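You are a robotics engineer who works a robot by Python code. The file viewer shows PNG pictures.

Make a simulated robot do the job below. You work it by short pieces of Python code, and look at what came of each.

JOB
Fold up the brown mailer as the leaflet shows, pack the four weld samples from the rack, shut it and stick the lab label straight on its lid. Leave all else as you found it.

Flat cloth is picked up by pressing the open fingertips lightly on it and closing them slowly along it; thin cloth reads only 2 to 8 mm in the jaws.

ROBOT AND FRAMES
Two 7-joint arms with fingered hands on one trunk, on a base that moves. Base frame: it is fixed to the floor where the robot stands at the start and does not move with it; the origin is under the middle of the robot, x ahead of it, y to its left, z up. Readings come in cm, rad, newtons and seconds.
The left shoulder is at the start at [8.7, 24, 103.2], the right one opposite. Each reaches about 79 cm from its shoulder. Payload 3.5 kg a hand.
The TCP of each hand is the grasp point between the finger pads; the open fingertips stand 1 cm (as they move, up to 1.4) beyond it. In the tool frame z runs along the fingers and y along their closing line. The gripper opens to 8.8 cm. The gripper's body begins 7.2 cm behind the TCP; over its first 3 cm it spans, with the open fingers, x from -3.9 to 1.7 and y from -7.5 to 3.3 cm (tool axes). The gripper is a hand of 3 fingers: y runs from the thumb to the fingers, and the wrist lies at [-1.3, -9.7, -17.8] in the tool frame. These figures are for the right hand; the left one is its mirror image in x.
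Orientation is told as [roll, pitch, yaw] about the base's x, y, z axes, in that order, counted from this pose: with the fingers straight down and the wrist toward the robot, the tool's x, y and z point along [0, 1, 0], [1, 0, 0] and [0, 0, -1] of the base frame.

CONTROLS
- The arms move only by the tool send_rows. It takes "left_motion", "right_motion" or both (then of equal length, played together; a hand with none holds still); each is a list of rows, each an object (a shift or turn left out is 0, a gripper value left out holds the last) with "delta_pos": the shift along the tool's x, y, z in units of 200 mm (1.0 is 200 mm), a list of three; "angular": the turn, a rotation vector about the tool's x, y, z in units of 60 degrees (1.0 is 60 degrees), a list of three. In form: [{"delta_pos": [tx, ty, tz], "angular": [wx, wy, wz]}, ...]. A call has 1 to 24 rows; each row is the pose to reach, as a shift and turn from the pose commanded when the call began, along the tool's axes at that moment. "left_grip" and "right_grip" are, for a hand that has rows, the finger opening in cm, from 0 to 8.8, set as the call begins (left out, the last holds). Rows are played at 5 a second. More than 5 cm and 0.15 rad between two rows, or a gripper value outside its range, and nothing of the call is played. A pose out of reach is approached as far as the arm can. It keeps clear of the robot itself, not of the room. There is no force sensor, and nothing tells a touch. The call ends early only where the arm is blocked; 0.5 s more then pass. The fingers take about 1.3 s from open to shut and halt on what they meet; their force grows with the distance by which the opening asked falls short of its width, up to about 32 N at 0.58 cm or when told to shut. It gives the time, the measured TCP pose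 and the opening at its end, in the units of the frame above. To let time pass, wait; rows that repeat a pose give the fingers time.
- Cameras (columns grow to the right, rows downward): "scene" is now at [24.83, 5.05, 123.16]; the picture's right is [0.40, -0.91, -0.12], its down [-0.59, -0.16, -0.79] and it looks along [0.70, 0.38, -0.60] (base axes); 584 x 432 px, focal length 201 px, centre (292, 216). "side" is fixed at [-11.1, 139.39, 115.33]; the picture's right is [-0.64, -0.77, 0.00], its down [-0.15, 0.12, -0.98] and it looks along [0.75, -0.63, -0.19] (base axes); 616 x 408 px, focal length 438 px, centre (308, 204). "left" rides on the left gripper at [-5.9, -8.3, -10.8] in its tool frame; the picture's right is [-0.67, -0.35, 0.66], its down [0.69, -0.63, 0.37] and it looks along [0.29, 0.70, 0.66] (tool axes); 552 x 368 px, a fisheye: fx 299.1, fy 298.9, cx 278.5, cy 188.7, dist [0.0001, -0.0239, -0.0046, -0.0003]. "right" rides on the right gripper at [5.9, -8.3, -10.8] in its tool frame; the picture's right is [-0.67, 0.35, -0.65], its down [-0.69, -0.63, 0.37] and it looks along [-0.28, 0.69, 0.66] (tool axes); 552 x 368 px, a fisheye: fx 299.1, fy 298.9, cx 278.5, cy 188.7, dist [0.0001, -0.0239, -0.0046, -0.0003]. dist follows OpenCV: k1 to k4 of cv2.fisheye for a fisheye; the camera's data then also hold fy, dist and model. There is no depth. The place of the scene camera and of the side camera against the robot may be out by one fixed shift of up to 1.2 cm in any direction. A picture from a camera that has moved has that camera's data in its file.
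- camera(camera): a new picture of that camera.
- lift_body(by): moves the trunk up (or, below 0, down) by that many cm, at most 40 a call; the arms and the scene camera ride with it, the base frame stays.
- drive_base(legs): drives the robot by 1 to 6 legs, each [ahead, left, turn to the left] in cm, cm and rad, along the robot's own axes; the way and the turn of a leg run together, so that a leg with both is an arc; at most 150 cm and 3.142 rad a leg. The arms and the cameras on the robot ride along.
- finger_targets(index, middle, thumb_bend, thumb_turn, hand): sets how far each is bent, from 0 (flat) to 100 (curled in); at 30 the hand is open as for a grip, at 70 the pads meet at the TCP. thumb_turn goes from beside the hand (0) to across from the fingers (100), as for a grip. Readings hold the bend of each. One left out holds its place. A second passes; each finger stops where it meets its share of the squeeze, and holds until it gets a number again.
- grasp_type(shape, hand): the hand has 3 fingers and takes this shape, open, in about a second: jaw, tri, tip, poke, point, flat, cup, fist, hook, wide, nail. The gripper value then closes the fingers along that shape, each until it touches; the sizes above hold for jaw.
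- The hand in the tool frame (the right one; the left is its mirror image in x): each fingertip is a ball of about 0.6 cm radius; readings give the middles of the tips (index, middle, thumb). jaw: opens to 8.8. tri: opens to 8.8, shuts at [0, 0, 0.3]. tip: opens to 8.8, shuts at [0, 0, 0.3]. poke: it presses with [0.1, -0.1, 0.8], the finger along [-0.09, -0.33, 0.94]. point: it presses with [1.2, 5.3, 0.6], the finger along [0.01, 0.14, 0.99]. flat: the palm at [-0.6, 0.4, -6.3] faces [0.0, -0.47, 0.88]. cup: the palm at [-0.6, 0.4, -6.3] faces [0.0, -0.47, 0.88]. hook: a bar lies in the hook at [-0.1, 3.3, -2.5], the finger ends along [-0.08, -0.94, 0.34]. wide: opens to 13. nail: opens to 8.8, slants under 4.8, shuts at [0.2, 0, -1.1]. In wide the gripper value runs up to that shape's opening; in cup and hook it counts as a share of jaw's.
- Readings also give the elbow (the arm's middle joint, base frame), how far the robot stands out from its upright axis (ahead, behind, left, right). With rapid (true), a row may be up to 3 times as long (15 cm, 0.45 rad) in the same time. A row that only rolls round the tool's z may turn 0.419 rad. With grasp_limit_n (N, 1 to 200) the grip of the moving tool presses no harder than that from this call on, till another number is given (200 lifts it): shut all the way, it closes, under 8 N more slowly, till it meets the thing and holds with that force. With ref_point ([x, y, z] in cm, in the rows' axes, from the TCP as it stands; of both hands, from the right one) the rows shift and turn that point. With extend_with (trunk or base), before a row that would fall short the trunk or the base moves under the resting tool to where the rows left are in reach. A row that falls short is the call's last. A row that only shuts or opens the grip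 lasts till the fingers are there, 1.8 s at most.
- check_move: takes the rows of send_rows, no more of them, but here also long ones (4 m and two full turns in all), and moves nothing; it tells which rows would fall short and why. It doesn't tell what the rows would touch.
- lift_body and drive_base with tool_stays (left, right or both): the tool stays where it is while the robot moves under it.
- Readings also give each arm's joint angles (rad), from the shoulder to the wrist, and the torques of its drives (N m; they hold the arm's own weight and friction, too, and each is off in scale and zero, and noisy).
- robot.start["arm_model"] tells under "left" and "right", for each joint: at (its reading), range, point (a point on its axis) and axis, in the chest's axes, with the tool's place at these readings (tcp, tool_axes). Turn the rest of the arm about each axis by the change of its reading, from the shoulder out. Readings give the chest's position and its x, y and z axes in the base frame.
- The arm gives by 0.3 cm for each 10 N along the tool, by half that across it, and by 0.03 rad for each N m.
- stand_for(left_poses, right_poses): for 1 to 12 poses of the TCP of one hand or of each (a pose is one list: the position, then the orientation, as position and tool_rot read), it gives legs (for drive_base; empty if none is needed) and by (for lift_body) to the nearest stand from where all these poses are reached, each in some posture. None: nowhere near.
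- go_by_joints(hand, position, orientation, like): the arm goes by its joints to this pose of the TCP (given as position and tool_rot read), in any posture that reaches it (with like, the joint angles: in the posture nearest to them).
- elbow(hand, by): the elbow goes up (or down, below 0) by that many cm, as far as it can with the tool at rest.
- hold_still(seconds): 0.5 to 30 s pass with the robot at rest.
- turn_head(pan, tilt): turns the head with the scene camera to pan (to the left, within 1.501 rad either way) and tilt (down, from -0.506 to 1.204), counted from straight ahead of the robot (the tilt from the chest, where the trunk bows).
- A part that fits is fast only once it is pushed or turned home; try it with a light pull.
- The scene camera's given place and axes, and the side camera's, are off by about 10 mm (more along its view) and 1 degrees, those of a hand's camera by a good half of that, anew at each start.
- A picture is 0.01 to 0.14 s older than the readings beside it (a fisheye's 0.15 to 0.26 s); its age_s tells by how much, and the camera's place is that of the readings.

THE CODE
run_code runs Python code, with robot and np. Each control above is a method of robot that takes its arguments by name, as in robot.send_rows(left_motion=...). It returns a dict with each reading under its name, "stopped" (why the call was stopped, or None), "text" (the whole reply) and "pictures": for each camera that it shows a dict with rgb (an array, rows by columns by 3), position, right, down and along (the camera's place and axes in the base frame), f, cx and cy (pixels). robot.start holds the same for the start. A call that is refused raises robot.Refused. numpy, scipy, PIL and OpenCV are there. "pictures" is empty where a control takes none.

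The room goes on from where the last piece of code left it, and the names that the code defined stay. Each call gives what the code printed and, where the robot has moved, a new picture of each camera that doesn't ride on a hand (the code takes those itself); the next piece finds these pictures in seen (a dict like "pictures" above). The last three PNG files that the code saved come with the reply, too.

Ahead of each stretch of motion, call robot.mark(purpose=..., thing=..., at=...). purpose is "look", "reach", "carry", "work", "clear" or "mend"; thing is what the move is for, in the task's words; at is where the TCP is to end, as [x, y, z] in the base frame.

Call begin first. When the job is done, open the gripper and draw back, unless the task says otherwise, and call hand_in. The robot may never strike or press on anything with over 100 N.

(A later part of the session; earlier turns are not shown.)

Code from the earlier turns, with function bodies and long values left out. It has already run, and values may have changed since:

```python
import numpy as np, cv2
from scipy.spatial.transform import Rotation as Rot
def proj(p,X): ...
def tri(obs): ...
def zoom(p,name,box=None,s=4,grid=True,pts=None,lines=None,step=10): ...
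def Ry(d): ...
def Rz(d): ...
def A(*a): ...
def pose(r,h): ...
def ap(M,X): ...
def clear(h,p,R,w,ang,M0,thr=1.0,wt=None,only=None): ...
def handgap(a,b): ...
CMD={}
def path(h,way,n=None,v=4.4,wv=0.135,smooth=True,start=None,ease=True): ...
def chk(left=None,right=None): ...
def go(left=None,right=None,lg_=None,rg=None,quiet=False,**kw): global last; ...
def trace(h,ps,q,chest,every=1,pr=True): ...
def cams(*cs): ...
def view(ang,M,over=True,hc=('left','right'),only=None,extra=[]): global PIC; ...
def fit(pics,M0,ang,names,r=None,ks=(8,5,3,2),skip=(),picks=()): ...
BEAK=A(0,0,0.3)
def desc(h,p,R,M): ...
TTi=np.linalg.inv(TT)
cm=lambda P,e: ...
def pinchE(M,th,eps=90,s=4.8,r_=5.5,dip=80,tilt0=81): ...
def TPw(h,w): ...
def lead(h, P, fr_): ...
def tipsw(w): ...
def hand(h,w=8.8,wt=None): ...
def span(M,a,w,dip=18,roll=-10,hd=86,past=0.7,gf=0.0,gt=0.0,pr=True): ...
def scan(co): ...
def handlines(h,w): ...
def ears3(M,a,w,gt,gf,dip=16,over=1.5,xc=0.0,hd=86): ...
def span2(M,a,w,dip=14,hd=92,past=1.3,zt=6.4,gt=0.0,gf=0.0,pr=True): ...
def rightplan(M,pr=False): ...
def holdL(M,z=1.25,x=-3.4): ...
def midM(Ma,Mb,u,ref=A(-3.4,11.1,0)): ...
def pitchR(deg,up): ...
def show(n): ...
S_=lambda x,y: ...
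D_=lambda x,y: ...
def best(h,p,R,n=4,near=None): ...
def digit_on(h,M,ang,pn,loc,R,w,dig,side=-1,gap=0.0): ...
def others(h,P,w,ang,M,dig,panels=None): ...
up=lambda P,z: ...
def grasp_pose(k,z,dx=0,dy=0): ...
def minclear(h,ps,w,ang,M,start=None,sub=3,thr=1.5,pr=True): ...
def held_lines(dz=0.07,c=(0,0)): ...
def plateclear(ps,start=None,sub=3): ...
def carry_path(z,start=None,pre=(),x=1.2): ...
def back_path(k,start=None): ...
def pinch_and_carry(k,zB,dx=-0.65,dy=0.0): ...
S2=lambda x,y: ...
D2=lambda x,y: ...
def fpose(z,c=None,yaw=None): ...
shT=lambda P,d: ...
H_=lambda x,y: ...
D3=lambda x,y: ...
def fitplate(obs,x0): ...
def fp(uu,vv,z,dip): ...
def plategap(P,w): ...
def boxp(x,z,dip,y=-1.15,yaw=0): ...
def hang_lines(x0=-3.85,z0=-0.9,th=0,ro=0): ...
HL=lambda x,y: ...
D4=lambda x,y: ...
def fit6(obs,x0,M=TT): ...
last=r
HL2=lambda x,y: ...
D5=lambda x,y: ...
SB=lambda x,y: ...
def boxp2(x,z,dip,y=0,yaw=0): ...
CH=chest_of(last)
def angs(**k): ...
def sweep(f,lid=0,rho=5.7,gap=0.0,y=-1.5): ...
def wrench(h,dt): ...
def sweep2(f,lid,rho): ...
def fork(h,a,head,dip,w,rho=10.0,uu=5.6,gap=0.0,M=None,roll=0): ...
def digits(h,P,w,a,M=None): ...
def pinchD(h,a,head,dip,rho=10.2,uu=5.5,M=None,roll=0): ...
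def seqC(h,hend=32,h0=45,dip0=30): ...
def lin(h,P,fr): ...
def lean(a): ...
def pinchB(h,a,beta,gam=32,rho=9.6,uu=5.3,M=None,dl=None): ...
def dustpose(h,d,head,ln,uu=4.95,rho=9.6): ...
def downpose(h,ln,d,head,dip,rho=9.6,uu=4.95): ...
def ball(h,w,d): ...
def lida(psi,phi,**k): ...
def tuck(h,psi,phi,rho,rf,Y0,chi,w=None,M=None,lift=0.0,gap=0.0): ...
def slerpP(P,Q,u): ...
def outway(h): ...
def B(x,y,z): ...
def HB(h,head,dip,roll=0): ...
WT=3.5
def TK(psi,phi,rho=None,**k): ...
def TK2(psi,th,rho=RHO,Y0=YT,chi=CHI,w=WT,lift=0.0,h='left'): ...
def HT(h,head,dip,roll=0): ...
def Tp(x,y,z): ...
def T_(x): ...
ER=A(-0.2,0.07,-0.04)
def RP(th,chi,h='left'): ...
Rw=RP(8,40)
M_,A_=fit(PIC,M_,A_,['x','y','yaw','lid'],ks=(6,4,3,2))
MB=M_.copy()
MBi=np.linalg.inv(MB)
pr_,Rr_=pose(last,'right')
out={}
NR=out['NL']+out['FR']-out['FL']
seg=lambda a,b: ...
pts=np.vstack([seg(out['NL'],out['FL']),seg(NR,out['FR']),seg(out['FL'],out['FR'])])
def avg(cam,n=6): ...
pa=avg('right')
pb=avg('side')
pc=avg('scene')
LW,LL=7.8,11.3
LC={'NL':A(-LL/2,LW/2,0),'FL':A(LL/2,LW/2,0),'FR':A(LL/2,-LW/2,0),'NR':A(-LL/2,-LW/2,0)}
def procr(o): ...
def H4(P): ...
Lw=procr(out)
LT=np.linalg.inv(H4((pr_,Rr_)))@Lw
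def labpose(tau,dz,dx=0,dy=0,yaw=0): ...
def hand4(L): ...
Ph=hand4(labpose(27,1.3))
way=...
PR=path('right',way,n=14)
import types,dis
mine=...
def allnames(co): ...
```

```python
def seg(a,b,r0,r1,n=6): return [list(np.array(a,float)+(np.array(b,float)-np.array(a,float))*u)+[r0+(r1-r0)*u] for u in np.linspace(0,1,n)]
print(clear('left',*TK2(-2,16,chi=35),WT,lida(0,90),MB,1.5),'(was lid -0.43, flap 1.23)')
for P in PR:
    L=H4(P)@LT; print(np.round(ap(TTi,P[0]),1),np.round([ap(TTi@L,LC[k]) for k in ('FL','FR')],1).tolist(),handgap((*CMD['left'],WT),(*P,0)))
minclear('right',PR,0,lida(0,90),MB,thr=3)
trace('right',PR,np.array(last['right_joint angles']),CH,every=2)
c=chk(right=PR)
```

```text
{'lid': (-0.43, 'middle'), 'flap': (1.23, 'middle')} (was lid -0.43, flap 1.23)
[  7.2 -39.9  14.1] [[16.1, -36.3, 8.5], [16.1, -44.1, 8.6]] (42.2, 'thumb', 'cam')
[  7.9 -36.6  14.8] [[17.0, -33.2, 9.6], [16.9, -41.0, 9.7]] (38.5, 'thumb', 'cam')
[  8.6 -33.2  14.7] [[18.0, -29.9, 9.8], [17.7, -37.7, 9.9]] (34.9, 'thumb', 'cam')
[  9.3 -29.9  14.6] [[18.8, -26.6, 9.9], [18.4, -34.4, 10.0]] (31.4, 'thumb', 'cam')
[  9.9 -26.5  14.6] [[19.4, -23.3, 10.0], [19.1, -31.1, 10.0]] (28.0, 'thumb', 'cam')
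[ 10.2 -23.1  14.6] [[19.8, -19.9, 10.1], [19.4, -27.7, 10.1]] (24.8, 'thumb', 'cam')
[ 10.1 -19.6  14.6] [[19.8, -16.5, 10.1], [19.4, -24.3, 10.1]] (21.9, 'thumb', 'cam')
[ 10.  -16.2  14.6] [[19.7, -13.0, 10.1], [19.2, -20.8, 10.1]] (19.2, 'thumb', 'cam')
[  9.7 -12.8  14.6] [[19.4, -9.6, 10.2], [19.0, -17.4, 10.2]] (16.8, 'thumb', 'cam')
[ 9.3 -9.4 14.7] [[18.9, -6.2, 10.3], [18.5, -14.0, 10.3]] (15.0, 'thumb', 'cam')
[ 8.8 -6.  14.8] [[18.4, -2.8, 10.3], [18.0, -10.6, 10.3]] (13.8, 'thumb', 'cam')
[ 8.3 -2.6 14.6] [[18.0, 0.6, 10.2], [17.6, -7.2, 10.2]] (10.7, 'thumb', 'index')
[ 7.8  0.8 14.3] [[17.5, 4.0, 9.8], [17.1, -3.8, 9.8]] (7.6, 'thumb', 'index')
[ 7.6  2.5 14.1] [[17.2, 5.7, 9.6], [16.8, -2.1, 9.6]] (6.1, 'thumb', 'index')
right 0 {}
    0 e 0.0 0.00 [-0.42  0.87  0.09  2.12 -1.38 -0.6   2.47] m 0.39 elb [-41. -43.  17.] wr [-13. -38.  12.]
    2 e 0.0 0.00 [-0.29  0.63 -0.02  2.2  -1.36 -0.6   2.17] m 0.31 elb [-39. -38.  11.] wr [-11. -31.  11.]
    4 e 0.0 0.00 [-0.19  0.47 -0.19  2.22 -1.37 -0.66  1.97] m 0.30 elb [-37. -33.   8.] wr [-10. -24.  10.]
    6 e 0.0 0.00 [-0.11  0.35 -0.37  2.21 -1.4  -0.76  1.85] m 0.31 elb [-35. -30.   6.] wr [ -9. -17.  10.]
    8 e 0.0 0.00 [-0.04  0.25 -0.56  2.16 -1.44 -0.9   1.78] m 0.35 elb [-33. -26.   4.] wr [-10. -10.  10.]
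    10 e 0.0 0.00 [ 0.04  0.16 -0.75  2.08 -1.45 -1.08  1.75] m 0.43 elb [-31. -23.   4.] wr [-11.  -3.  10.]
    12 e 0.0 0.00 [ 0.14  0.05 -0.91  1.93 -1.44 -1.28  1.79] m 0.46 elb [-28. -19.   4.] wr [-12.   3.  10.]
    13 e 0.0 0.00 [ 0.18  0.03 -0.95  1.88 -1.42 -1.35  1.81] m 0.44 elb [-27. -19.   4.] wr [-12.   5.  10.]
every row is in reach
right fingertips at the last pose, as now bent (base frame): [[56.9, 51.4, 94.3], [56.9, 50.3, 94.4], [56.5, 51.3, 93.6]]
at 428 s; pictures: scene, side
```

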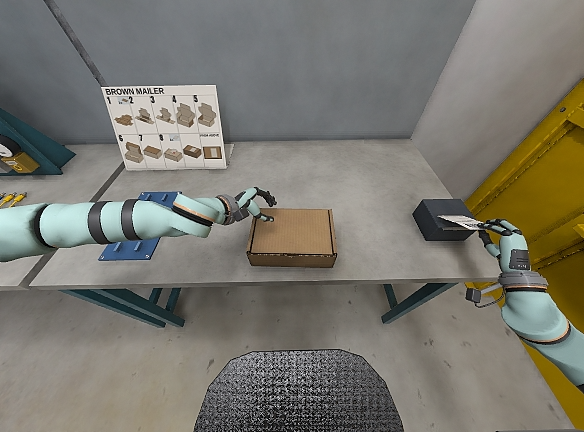

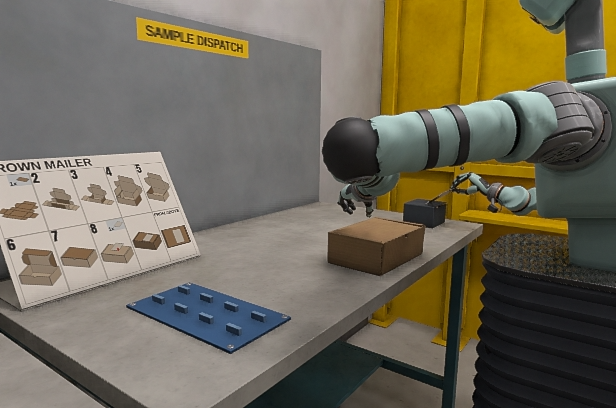

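```python
robot.mark(purpose='carry',thing='lab label',at=[float(v) for v in PR[-1][0]])
r=go(right=PR[:7])
PIC=cams('scene','side','left','right')
Lw=H4(pose(last,'right'))@LT; cp=np.array([ap(Lw,LC[k]) for k in LC])
zoom(PIC['right'],'a.png',(100,130,360,340),4,pts=cp)
u_=proj(PIC['scene'],cp).mean(0).astype(int); zoom(PIC['scene'],'b.png',(u_[0]-45,u_[1]-30,u_[0]+45,u_[1]+30),11,pts=cp)
u_=proj(PIC['side'],cp).mean(0).astype(int); zoom(PIC['side'],'c.png',(u_[0]-45,u_[1]-30,u_[0]+45,u_[1]+30),11,pts=cp)
print(np.round(proj(PIC['right'],cp),1))
```

```text
right t 431.0 err [-0.22 -0.05  0.11] [-0.17  0.28 -0.04] w 0.14 q [-0.07, 0.487, -0.459, 2.229, -1.276, -0.946, 1.892] tips [[0.57, 0.21, 0.33], [-0.96, 0.54, 0.22], [0.02, -0.5, 0.1]]
[[238.5 178.4]
 [127.4 247.1]
 [205.4 306.9]
 [330.5 273.3]]
at 431 s; pictures: scene, side, a.png, b.png, c.png
```

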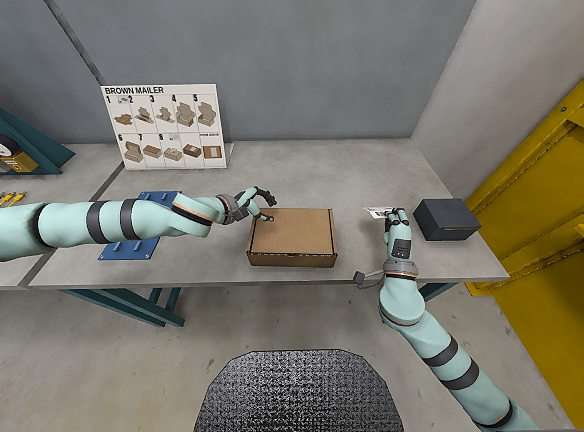

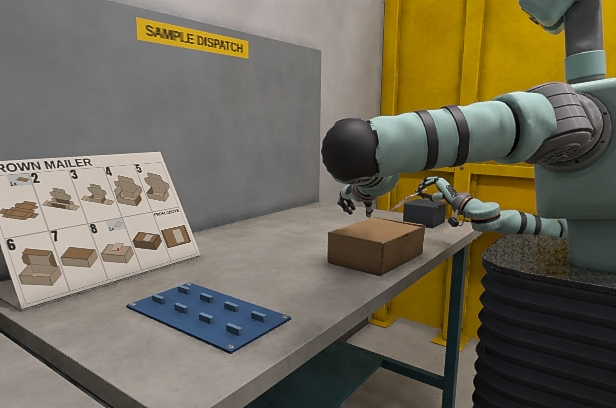

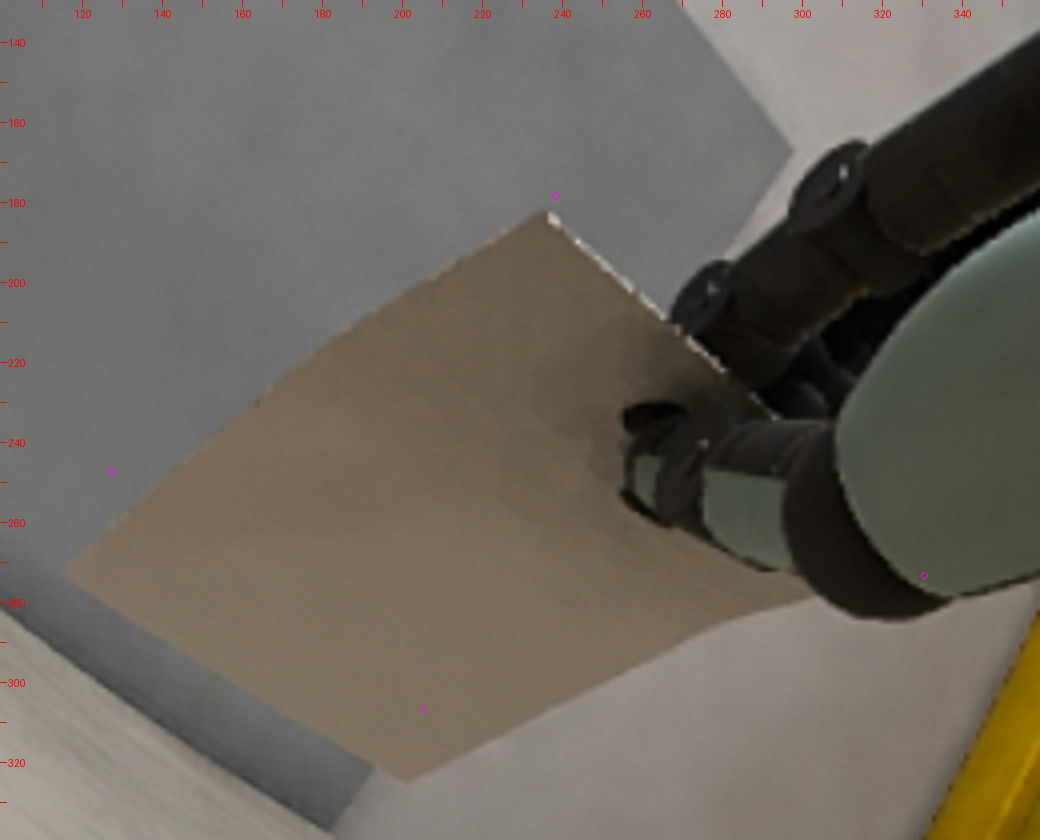

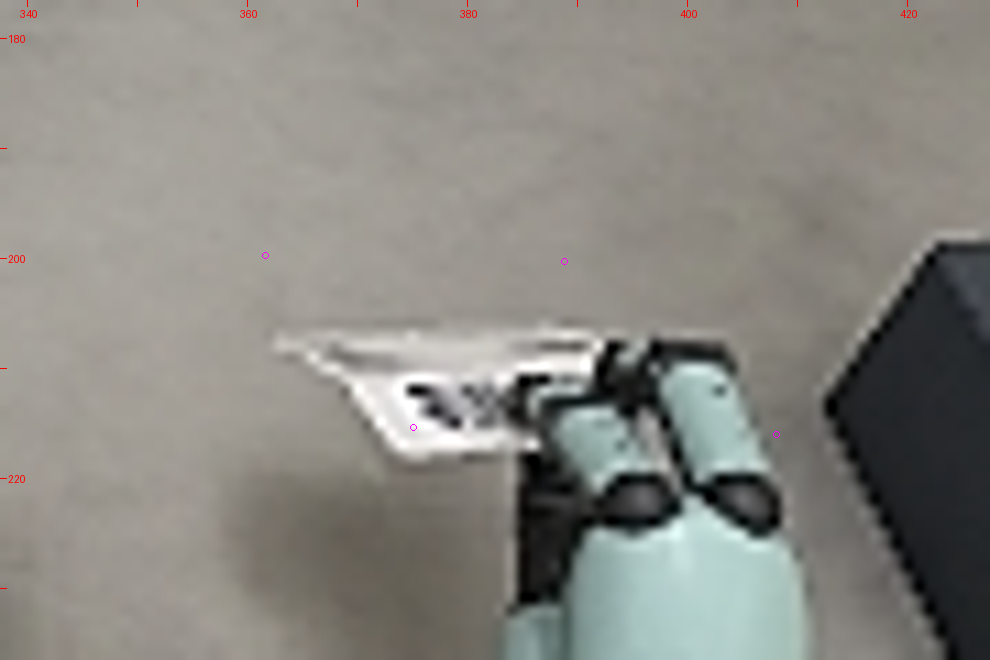

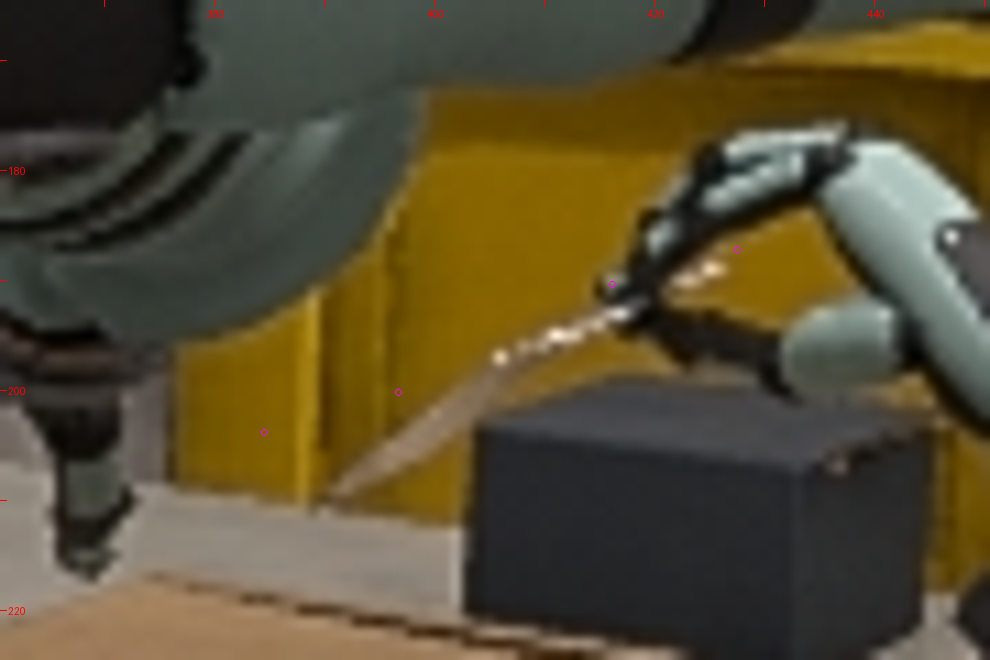

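```python
pr_,Rr_=pose(last,'right')
o2={}
for nm,ob in [('NL',[('right',236,182),('scene',373.5,218.3)]),('FL',[('right',115.3,272.5),('scene',362.3,207.8),('side',389,211)]),('FR',[('right',201,325),('scene',389,207.3)]),('KL',[('right',183,214),('scene',369,211.5),('side',406,196.5)])]:
    t=tri([(PIC[c_],u,v) for c_,u,v in ob]); o2[nm]=t[0]; print(nm,t[1],T_(t),'tool',np.round(Rr_.T@(t[0]-pr_),2))
print(np.linalg.norm(o2['NL']-o2['KL']),np.linalg.norm(o2['FL']-o2['KL']),np.linalg.norm(o2['FR']-o2['FL']), T_(pr_))
pa=avg('right'); zoom(pa,'a.png',(105,170,320,335),5.5)
pl=avg('left'); print(np.round(proj(pl,np.array(list(o2.values()))),1)); u_=proj(pl,np.array(list(o2.values()))).mean(0).astype(int); zoom(pl,'b.png',(u_[0]-70,u_[1]-60,min(552,u_[0]+70),u_[1]+60),7,pts=np.array(list(o2.values())))
```

```text
NL [0.08, 0.08] [  8.99 -15.66  14.87] tool [ 3.73 -0.43 -1.6 ]
FL [0.16, 0.17, 0.13] [ 18.09 -16.67   8.2 ] tool [ 4.23 -4.26  9.04]
FR [0.19, 0.19] [ 17.69 -24.19   8.8 ] tool [-3.21 -3.17  9.79]
KL [0.04, 0.04, 0.05] [ 12.54 -15.95  13.19] tool [ 4.05 -1.04  2.27]
3.93689917683622 7.498473312517305 7.552727573443974 [  9.92 -19.63  14.71]
[[570.6 135.8]
 [490.1 152.3]
 [519.9 135. ]
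 [539.  134.2]]
at 431 s; pictures: a.png, b.png
```

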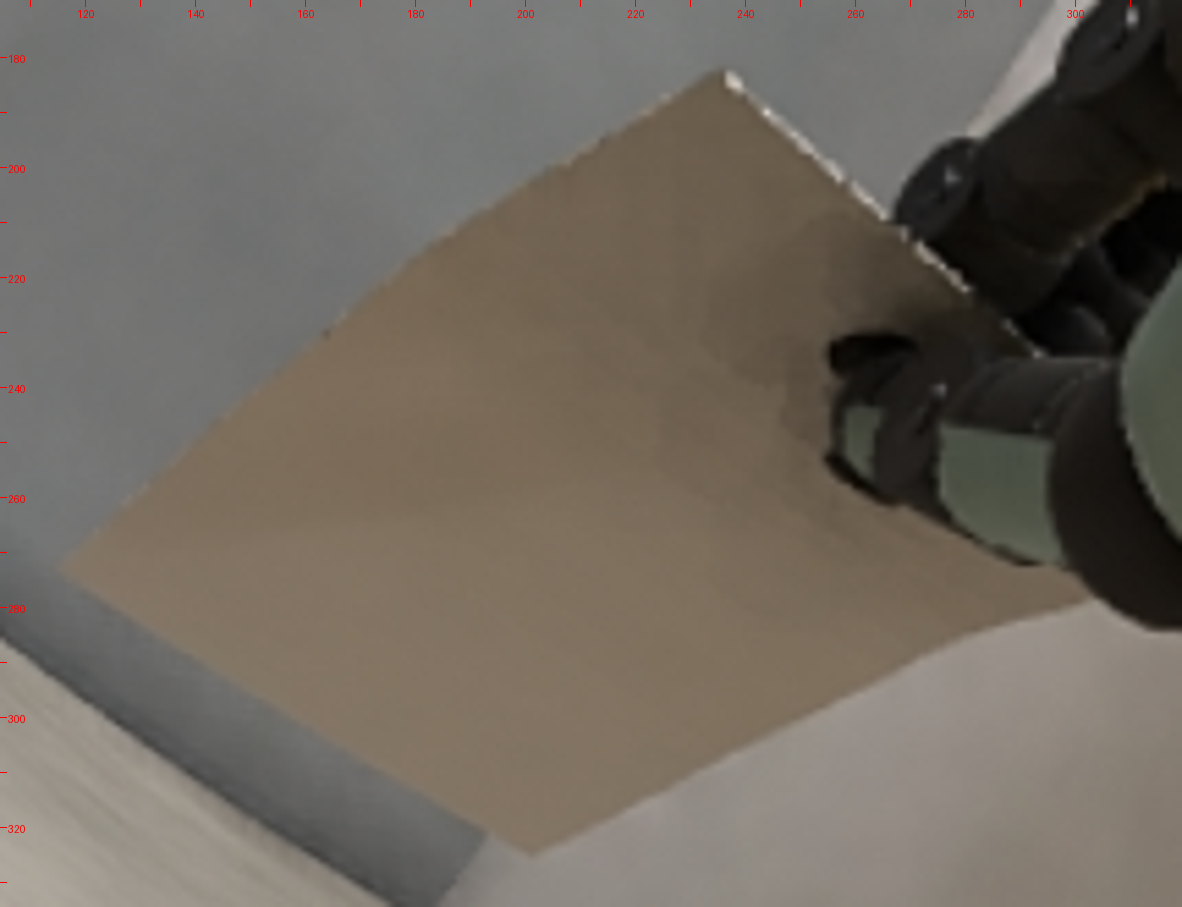

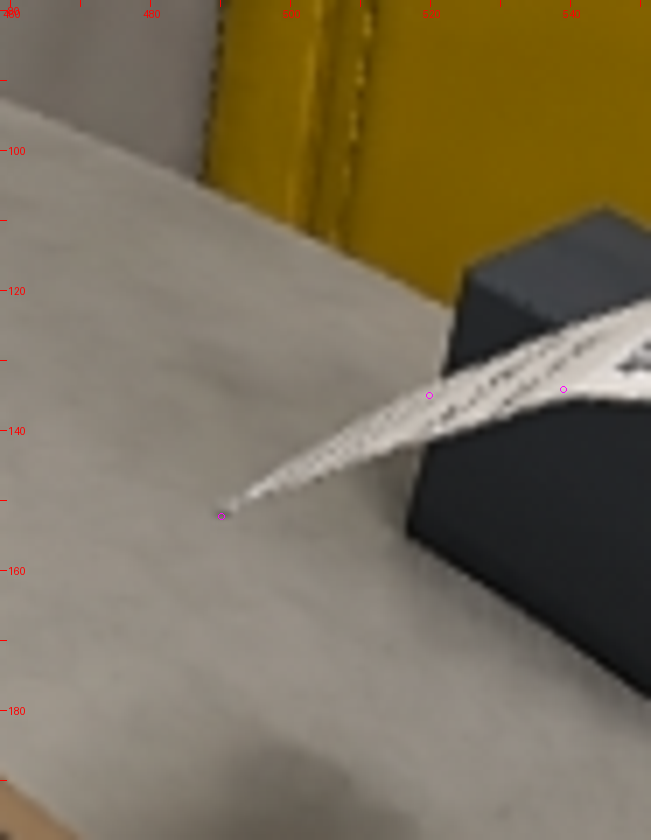

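```python
from scipy.optimize import least_squares,minimize
LW=7.65; SL=3.8
def chain(a1,a2):
    # label frame: origin at the middle of the near edge, x along the first strip; a>0 bends down
    d1=A(1,0,0); d2=Ry(a1)@d1; d3=Ry(a1+a2)@d1; c=[A(0,0,0),SL*d1,SL*(d1+d2),SL*(d1+d2+d3)]; o={}
    for n_,p_ in zip('NKJF',c): o[n_+'L']=p_+A(0,LW/2,0); o[n_+'R']=p_-A(0,LW/2,0); o[n_]=p_
    return o
def fitlab(obs,PIC,L0,a0,wp=1.0):
    def mk(x): M=L0.copy(); M[:3,:3]=L0[:3,:3]@Rot.from_rotvec(x[3:6]).as_matrix(); M[:3,3]=L0[:3,3]+x[:3]; return M
    def rs(x):
        M=mk(x); o=chain(x[6],x[7]); e=[]
        for c_,n_,u,v in obs: e+=list((np.ravel(proj(PIC[c_],ap(M,o[n_])[None]))-A(u,v,0)[:2])*(0.6 if c_ in('right','left') else 1))
        return np.array(e+[(x[7]-a0[1])*0.2])
    s_=least_squares(rs,np.r_[np.zeros(6),a0]); print('res',np.round(s_.fun[:-1].reshape(-1,2),1).tolist()); return mk(s_.x),s_.x[6:]
L0=H4((pr_,Rr_))@LT; L0[:3,3]=ap(L0,A(-5.65,0,0))
PIC['left']=pl
obs=[('right','NL',236,182),('right','FL',115.3,272.5),('right','FR',201,325),('right','KL',183,213.5),('right','KR',281,284.5),('scene','NL',373.5,218.3),('scene','FL',362.3,207.8),('scene','KL',369,211.5),('side','FL',389,211),('side','KL',406,196.5),('left','FL',490,152.3),('left','KL',540,135.5)]
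Lw,aa=fitlab(obs,PIC,L0,[16,4]); LT1=np.linalg.inv(H4((pr_,Rr_)))@Lw
print(aa,'rpy in B',np.round(Rot.from_matrix((MBi@Lw)[:3,:3]).as_euler('ZYX',degrees=True),1),'pinch in label',np.round(ap(np.linalg.inv(LT1),BEAK),2))
XF=0.07+1.5*SL; YL=-1.9
def labpose2(t1,aa,dz,dx=0,dy=0,yaw=0):
    R=MB[:3,:3]@Rz(yaw)@Ry(t1); M=np.eye(4); M[:3,:3]=R; M[:3,3]=B(XF+dx,YL+dy,8.15+dz)-R@chain(*aa)['F']; return M
def hand4(L): M=L@np.linalg.inv(LT1); return M[:3,3],M[:3,:3]
t1=Rot.from_matrix((MBi@Lw)[:3,:3]).as_euler('ZYX',degrees=True)[1]
Ph=hand4(labpose2(t1-2,aa,1.3)); print(desc('right',*Ph,MB),np.round(ap(MBi,Ph[0]),2))
way=[(Tp(10.0,-15.5,16.0),slerpP(CMD['right'],Ph,0.6)[1]),(Tp(9.3,-6,16.2),Ph[1]),cm(Ph,ER)]
PR=path('right',way,n=8)
for P in PR:
    L=H4(P)@LT1; print(np.round(ap(TTi,P[0]),1),np.round([ap(MBi@L,chain(*aa)[k]) for k in ('FL','FR')],1).tolist(),handgap((*CMD['left'],WT),(*P,0)))
c=chk(right=PR)
```

```text
res [[-0.5, -0.2], [-0.2, 0.4], [0.6, -0.1], [0.6, -0.1], [-0.4, 0.1], [0.6, 0.0], [-1.1, 0.1], [0.3, 0.5], [-0.3, -0.4], [0.4, 0.3], [-0.3, 0.1], [0.1, -0.3]]
[12.36  4.07] rpy in B [-1.  26.5 -5.2] pinch in label [ 1.44 -0.08  0.08]
('head -7 dip 15 y', array([ 0.24, -0.15,  0.96]), 'wr', array([-11.,   6.,  11.])) [-2.53 -1.94 15.35]
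[ 10.1 -18.2  15.3] [[8.2, -18.7, 8.8], [8.3, -26.3, 9.3]] (20.5, 'thumb', 'cam')
[ 10.  -15.1  16. ] [[8.0, -15.5, 9.8], [8.1, -23.2, 10.0]] (17.8, 'thumb', 'cam')
[  9.8 -12.   16.1] [[7.7, -12.3, 10.1], [7.7, -20.0, 10.1]] (15.5, 'thumb', 'cam')
[ 9.5 -8.8 16.2] [[7.3, -9.1, 10.2], [7.3, -16.8, 10.2]] (13.7, 'thumb', 'cam')
[ 9.3 -5.7 16.2] [[6.9, -6.0, 10.2], [6.9, -13.6, 10.2]] (12.4, 'thumb', 'cam')
[ 9.1 -2.5 16. ] [[6.5, -2.9, 10.0], [6.5, -10.5, 10.0]] (10.7, 'thumb', 'thumb')
[ 8.9  0.6 15.7] [[6.1, 0.3, 9.7], [6.1, -7.4, 9.7]] (7.9, 'thumb', 'thumb')
[ 8.8  2.2 15.5] [[6.0, 1.8, 9.5], [6.0, -5.8, 9.5]] (6.5, 'thumb', 'thumb')
every row is in reach
right fingertips at the last pose, as now bent (base frame): [[58.1, 51.8, 95.7], [58.1, 50.2, 95.9], [57.7, 51.2, 95.0]]
at 431 s; pictures: scene, side
```

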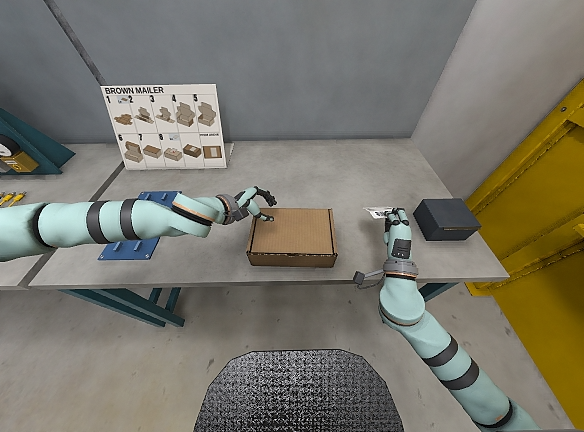

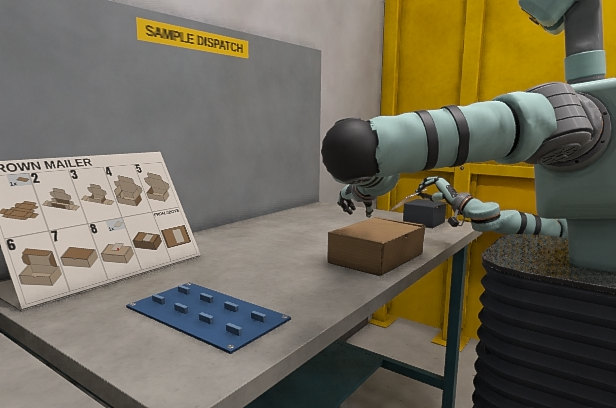

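```python
WL=2.2
PLw=lin('left',(B(2.2,4.9,12.4),Rw),np.linspace(0.125,1,8))
robot.mark(purpose='carry',thing='lab label',at=[float(v) for v in PR[-1][0]])
r=go(left=PLw,right=PR,lg_=WL)
PIC={c_:avg(c_,4) for c_ in ('scene','side','left','right')}
Lw=H4(pose(last,'right'))@LT1; o=chain(*aa); nms=['NL','KL','JL','FL','FR','JR','KR','NR']; cp=np.array([ap(Lw,o[k]) for k in nms])
for c_ in PIC: print(c_,dict(zip(nms,np.round(proj(PIC[c_],cp),1).tolist())))
zoom(PIC['right'],'a.png',(95,160,345,345),5,pts=cp)
zoom(PIC['scene'],'b.png',(245,190,345,270),11,pts=cp)
zoom(PIC['left'],'c.png',(280,150,552,368),4.5,pts=cp)
```

```text
left t 433.8 err [0.06 0.09 0.1 ] [ 0.13 -0.06 -0.11] w 2.24 q [1.21, 1.091, -1.316, 2.15, 0.569, -0.798, 2.218] tips [[-0.54, 1.6, 0.29], [0.93, 1.74, 0.28], [0.03, -1.77, 0.16]]
right t 433.8 err [-0.13 -0.04  0.03] [-0.31 -0.08 -0.04] w 0.03 q [0.159, -0.024, -0.89, 1.885, -1.485, -1.299, 1.854] tips [[0.57, 0.21, 0.33], [-0.96, 0.54, 0.22], [0.12, -0.54, 0.15]]
scene {'NL': [283.2, 221.7], 'KL': [284.4, 214.4], 'JL': [285.4, 211.0], 'FL': [286.2, 208.9], 'FR': [313.2, 209.4], 'JR': [314.2, 211.5], 'KR': [315.3, 215.0], 'NR': [316.4, 222.4]}
side {'NL': [388.0, 200.0], 'KL': [375.5, 204.5], 'JL': [364.9, 211.8], 'FL': [355.2, 219.6], 'FR': [370.4, 214.7], 'JR': [379.9, 207.1], 'KR': [390.3, 200.2], 'NR': [402.5, 195.8]}
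left {'NL': [432.8, 257.8], 'KL': [369.1, 227.0], 'JL': [334.6, 223.3], 'FL': [314.0, 224.9], 'FR': [407.3, 189.2], 'JR': [439.6, 180.9], 'KR': [483.5, 174.5], 'NR': [541.3, 183.5]}
right {'NL': [233.0, 182.3], 'KL': [182.0, 213.9], 'JL': [142.7, 246.4], 'FL': [113.4, 273.5], 'FR': [200.7, 325.0], 'JR': [235.9, 306.2], 'KR': [279.1, 285.1], 'NR': [331.6, 269.3]}
at 434 s; pictures: scene, side, a.png, b.png, c.png
```

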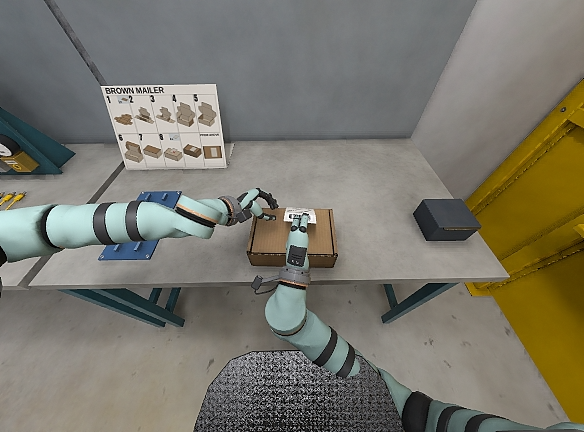

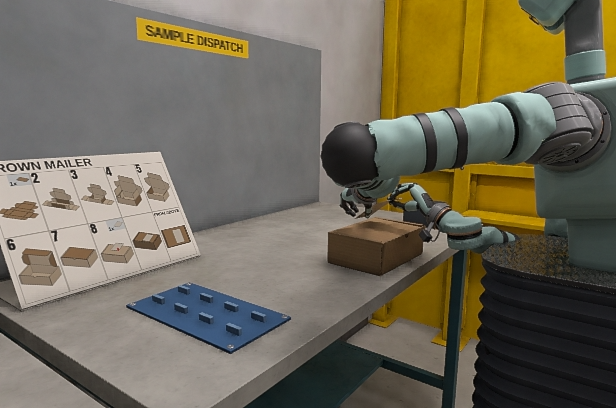

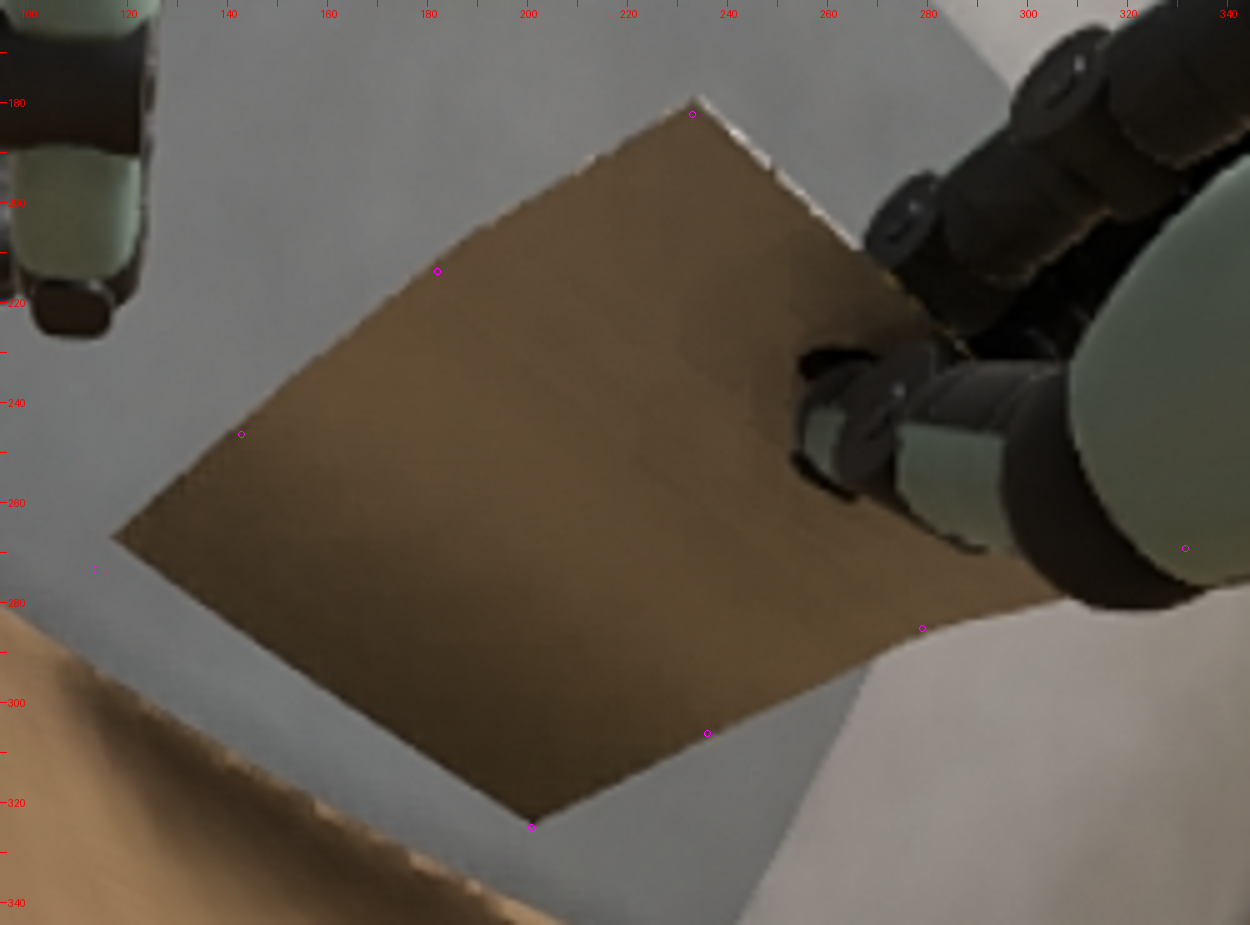

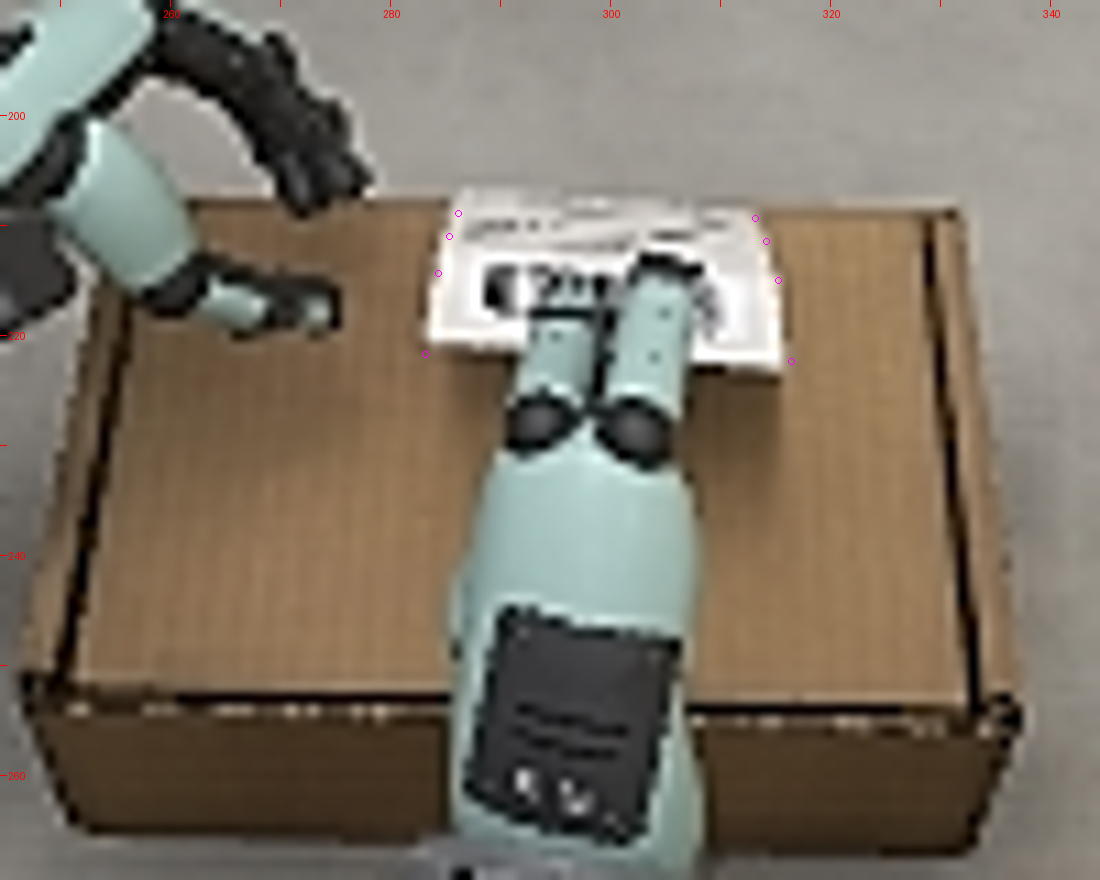

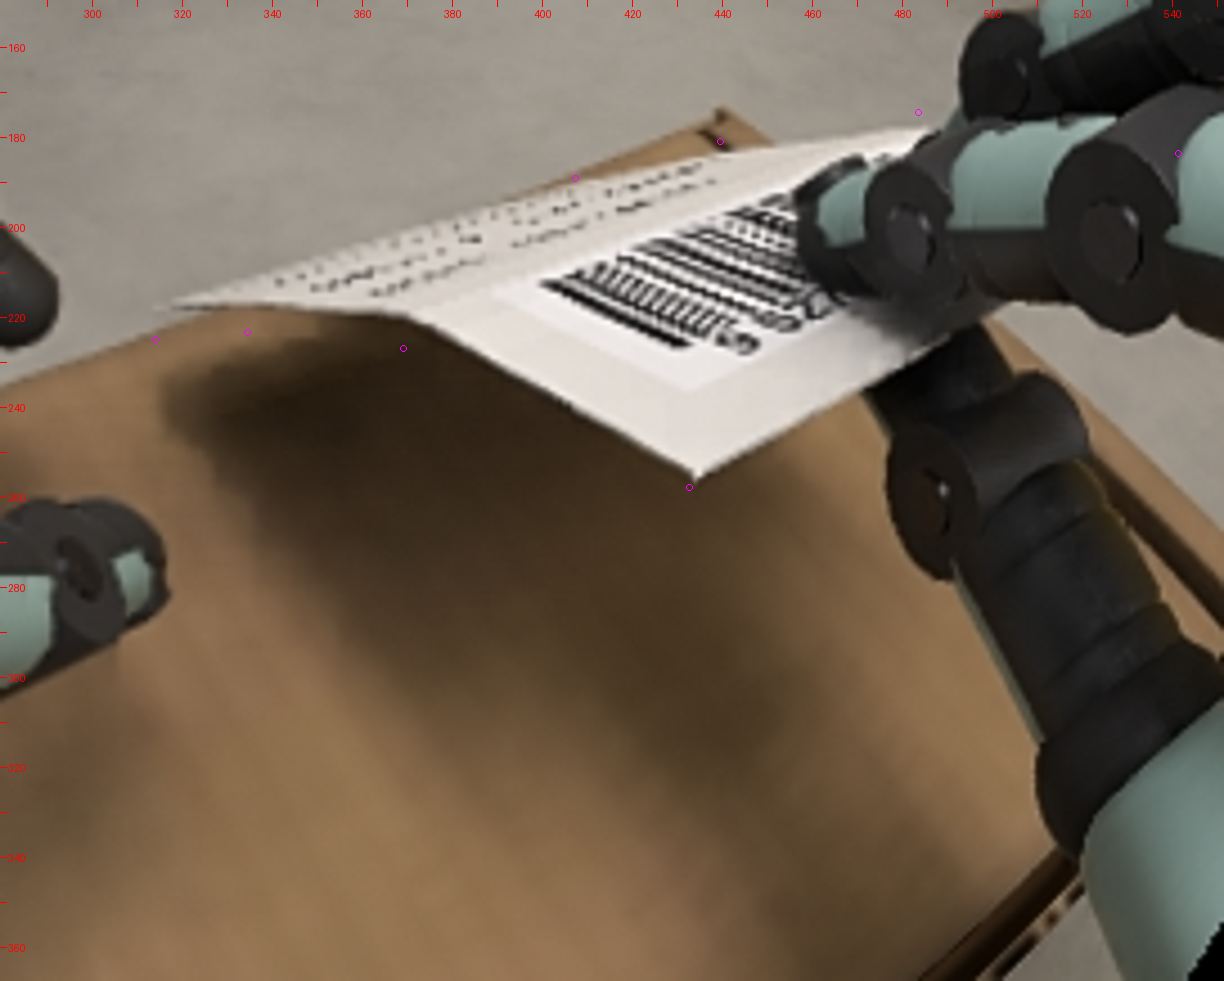

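```python
obs=[('right','NL',233.5,179),('right','FL',116.3,267),('right','FR',201,324.5),('right','KL',181.5,211),('right','KR',279,285.5),
     ('left','NL',434,256),('left','KL',371,219.5),('left','FL',313.5,218.2),('scene','NL',283.4,220.7),('scene','NR',315.7,223.3),('scene','FL',286.3,206.7),('scene','FR',312.7,208.6)]
Lw,aa=fitlab(obs,PIC,Lw,aa)
M_,A_=fit(PIC,M_,A_,['x','y','yaw','lid'],ks=(4,3,2))
MB=M_.copy(); MBi=np.linalg.inv(MB); ML=MB
pr_,Rr_=pose(last,'right'); LT1=np.linalg.inv(H4((pr_,Rr_)))@Lw
eul=Rot.from_matrix((MBi@Lw)[:3,:3]).as_euler('ZYX',degrees=True)
print(aa,'rpy in B',np.round(eul,1),'pinch in label',np.round(ap(np.linalg.inv(LT1),BEAK),2))
o=chain(*aa); print({k:np.round(ap(MBi@Lw,o[k]),2).tolist() for k in ('FL','FR','NL','NR')})
view(A_,M_,hc=('left',))
# elastic chain: height of near edge zn, slope t1 -> hinge angles, horizontal run
K=(1.9*np.cos(np.radians(37))+3.8*np.cos(np.radians(37))+1.9*np.cos(np.radians(41)))/np.radians(aa[0])
def sag(zn,t1):
    def geo(x):
        t=np.radians(t1)+np.r_[0,x[0],x[0]+x[1]]; z=zn-np.cumsum(SL*np.sin(t)); return t,z
    def E(x): t,z=geo(x); return 0.5*K*(x@x)+(z[0]+z[1])/2+(z[1]+z[2])/2
    s_=minimize(E,[0,0],constraints=[{'type':'ineq','fun':lambda x:geo(x)[1][1:]}],method='SLSQP'); t,z=geo(s_.x)
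    return np.degrees(s_.x),(SL*np.cos(t)).sum(),z
for zn,t1 in [(7.5,25),(6.5,25),(5.5,26),(4.5,28),(4,30),(3.5,33),(3.1,36),(2.9,39),(2.7,40),(2.5,38)]:
    x,run,z=sag(zn,t1); R=MB[:3,:3]@Ry(t1); L=np.eye(4); L[:3,:3]=R; L[:3,3]=B(XF-run,YL,8.1+zn); P=hand4(L)
    print(zn,t1,np.round(x,1),round(run,2),np.round(z,2),np.round(ap(MBi,P[0]),2),desc('right',*P,MB)[0],clear('right',*P,0,lida(-0.5,90),MB,2.5))
```

```text
res [[0.2, 0.7], [-0.1, 0.4], [0.2, -0.6], [1.8, -0.5], [0.7, 0.4], [-0.6, -0.5], [-1.2, 0.9], [-0.7, -0.1], [-0.2, 0.6], [0.6, 0.2], [-0.1, 0.7], [0.5, 0.5]]
in T [11.27  4.03  0.1 ] rpy [ 0.    0.   -3.02] {'front': 87.5, 'back': 90.3, 'eBR': 90.0, 'eFR': 90.0, 'eBL': 89.0, 'eFL': 89.0, 'lid': 91.5, 'sL': 90.0, 'bL': 90.0, 'iL': 90.0, 'sR': 90.0, 'bR': 90.0, 'iR': 90.0, 'flap': 90.0, 'dL': 89.0, 'dR': 89.0} med 0.71
[13.1   4.12] rpy in B [-0.8 22.1  2. ] pinch in label [ 1.51 -0.07  0.09]
{'FL': [5.98, 1.82, 9.92], 'FR': [5.78, -5.82, 9.67], 'NL': [-3.58, 1.88, 15.95], 'NR': [-3.79, -5.77, 15.7]}
7.5 25 [13.   3.1] 9.3 [5.89 3.56 1.06] [-2.41 -1.94 15.14] head -6 dip 18 y {}
6.5 25 [13.   3.1] 9.3 [4.89 2.56 0.06] [-2.41 -1.94 14.14] head -6 dip 18 y {}
5.5 26 [ 4.9 -1.1] 9.98 [3.83 1.88 0.  ] [-3.1  -1.94 13.12] head -6 dip 19 y {}
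4.5 28 [-4.1 -5.9] 10.44 [2.72 1.17 0.  ] [-3.58 -1.94 12.08] head -6 dip 21 y {'front': (1.91, 'thumb'), 'lid': (2.03, 'thumb'), 'flap': (2.03, 'thumb')}
4 30 [-9.5 -8.8] 10.57 [2.1  0.77 0.  ] [-3.73 -1.94 11.54] head -6 dip 23 y {'front': (1.5, 'thumb'), 'lid': (1.66, 'thumb'), 'flap': (1.66, 'thumb')}
3.5 33 [-16.  -12.2] 10.61 [1.43 0.32 0.  ] [-3.79 -1.94 10.99] head -7 dip 26 y {'front': (1.15, 'thumb'), 'lid': (1.34, 'thumb'), 'flap': (1.34, 'thumb')}
3.1 36 [-22.8 -13.2] 10.57 [0.87 0.   0.  ] [-3.79 -1.94 10.53] head -7 dip 28 y {'front': (0.91, 'thumb'), 'lid': (1.12, 'thumb'), 'flap': (1.12, 'thumb')}
2.9 39 [-31.3  -7.7] 10.52 [0.51 0.   0.  ] [-3.77 -1.94 10.28] head -7 dip 31 y {'front': (0.88, 'thumb'), 'lid': (0.92, 'thumb'), 'flap': (1.07, 'thumb')}
2.7 40 [-36.1  -3.9] 10.5 [0.26 0.   0.  ] [-3.77 -1.94 10.06] head -7 dip 32 y {'front': (0.73, 'thumb'), 'lid': (0.71, 'thumb'), 'flap': (0.91, 'thumb')}
2.5 38 [-35.6  -2.4] 10.59 [0.16 0.   0.  ] [-3.83 -1.94  9.9 ] head -7 dip 30 y {'front': (0.43, 'thumb'), 'lid': (0.54, 'thumb'), 'flap': (0.63, 'thumb')}
at 434 s; pictures: a.png, b.png
```

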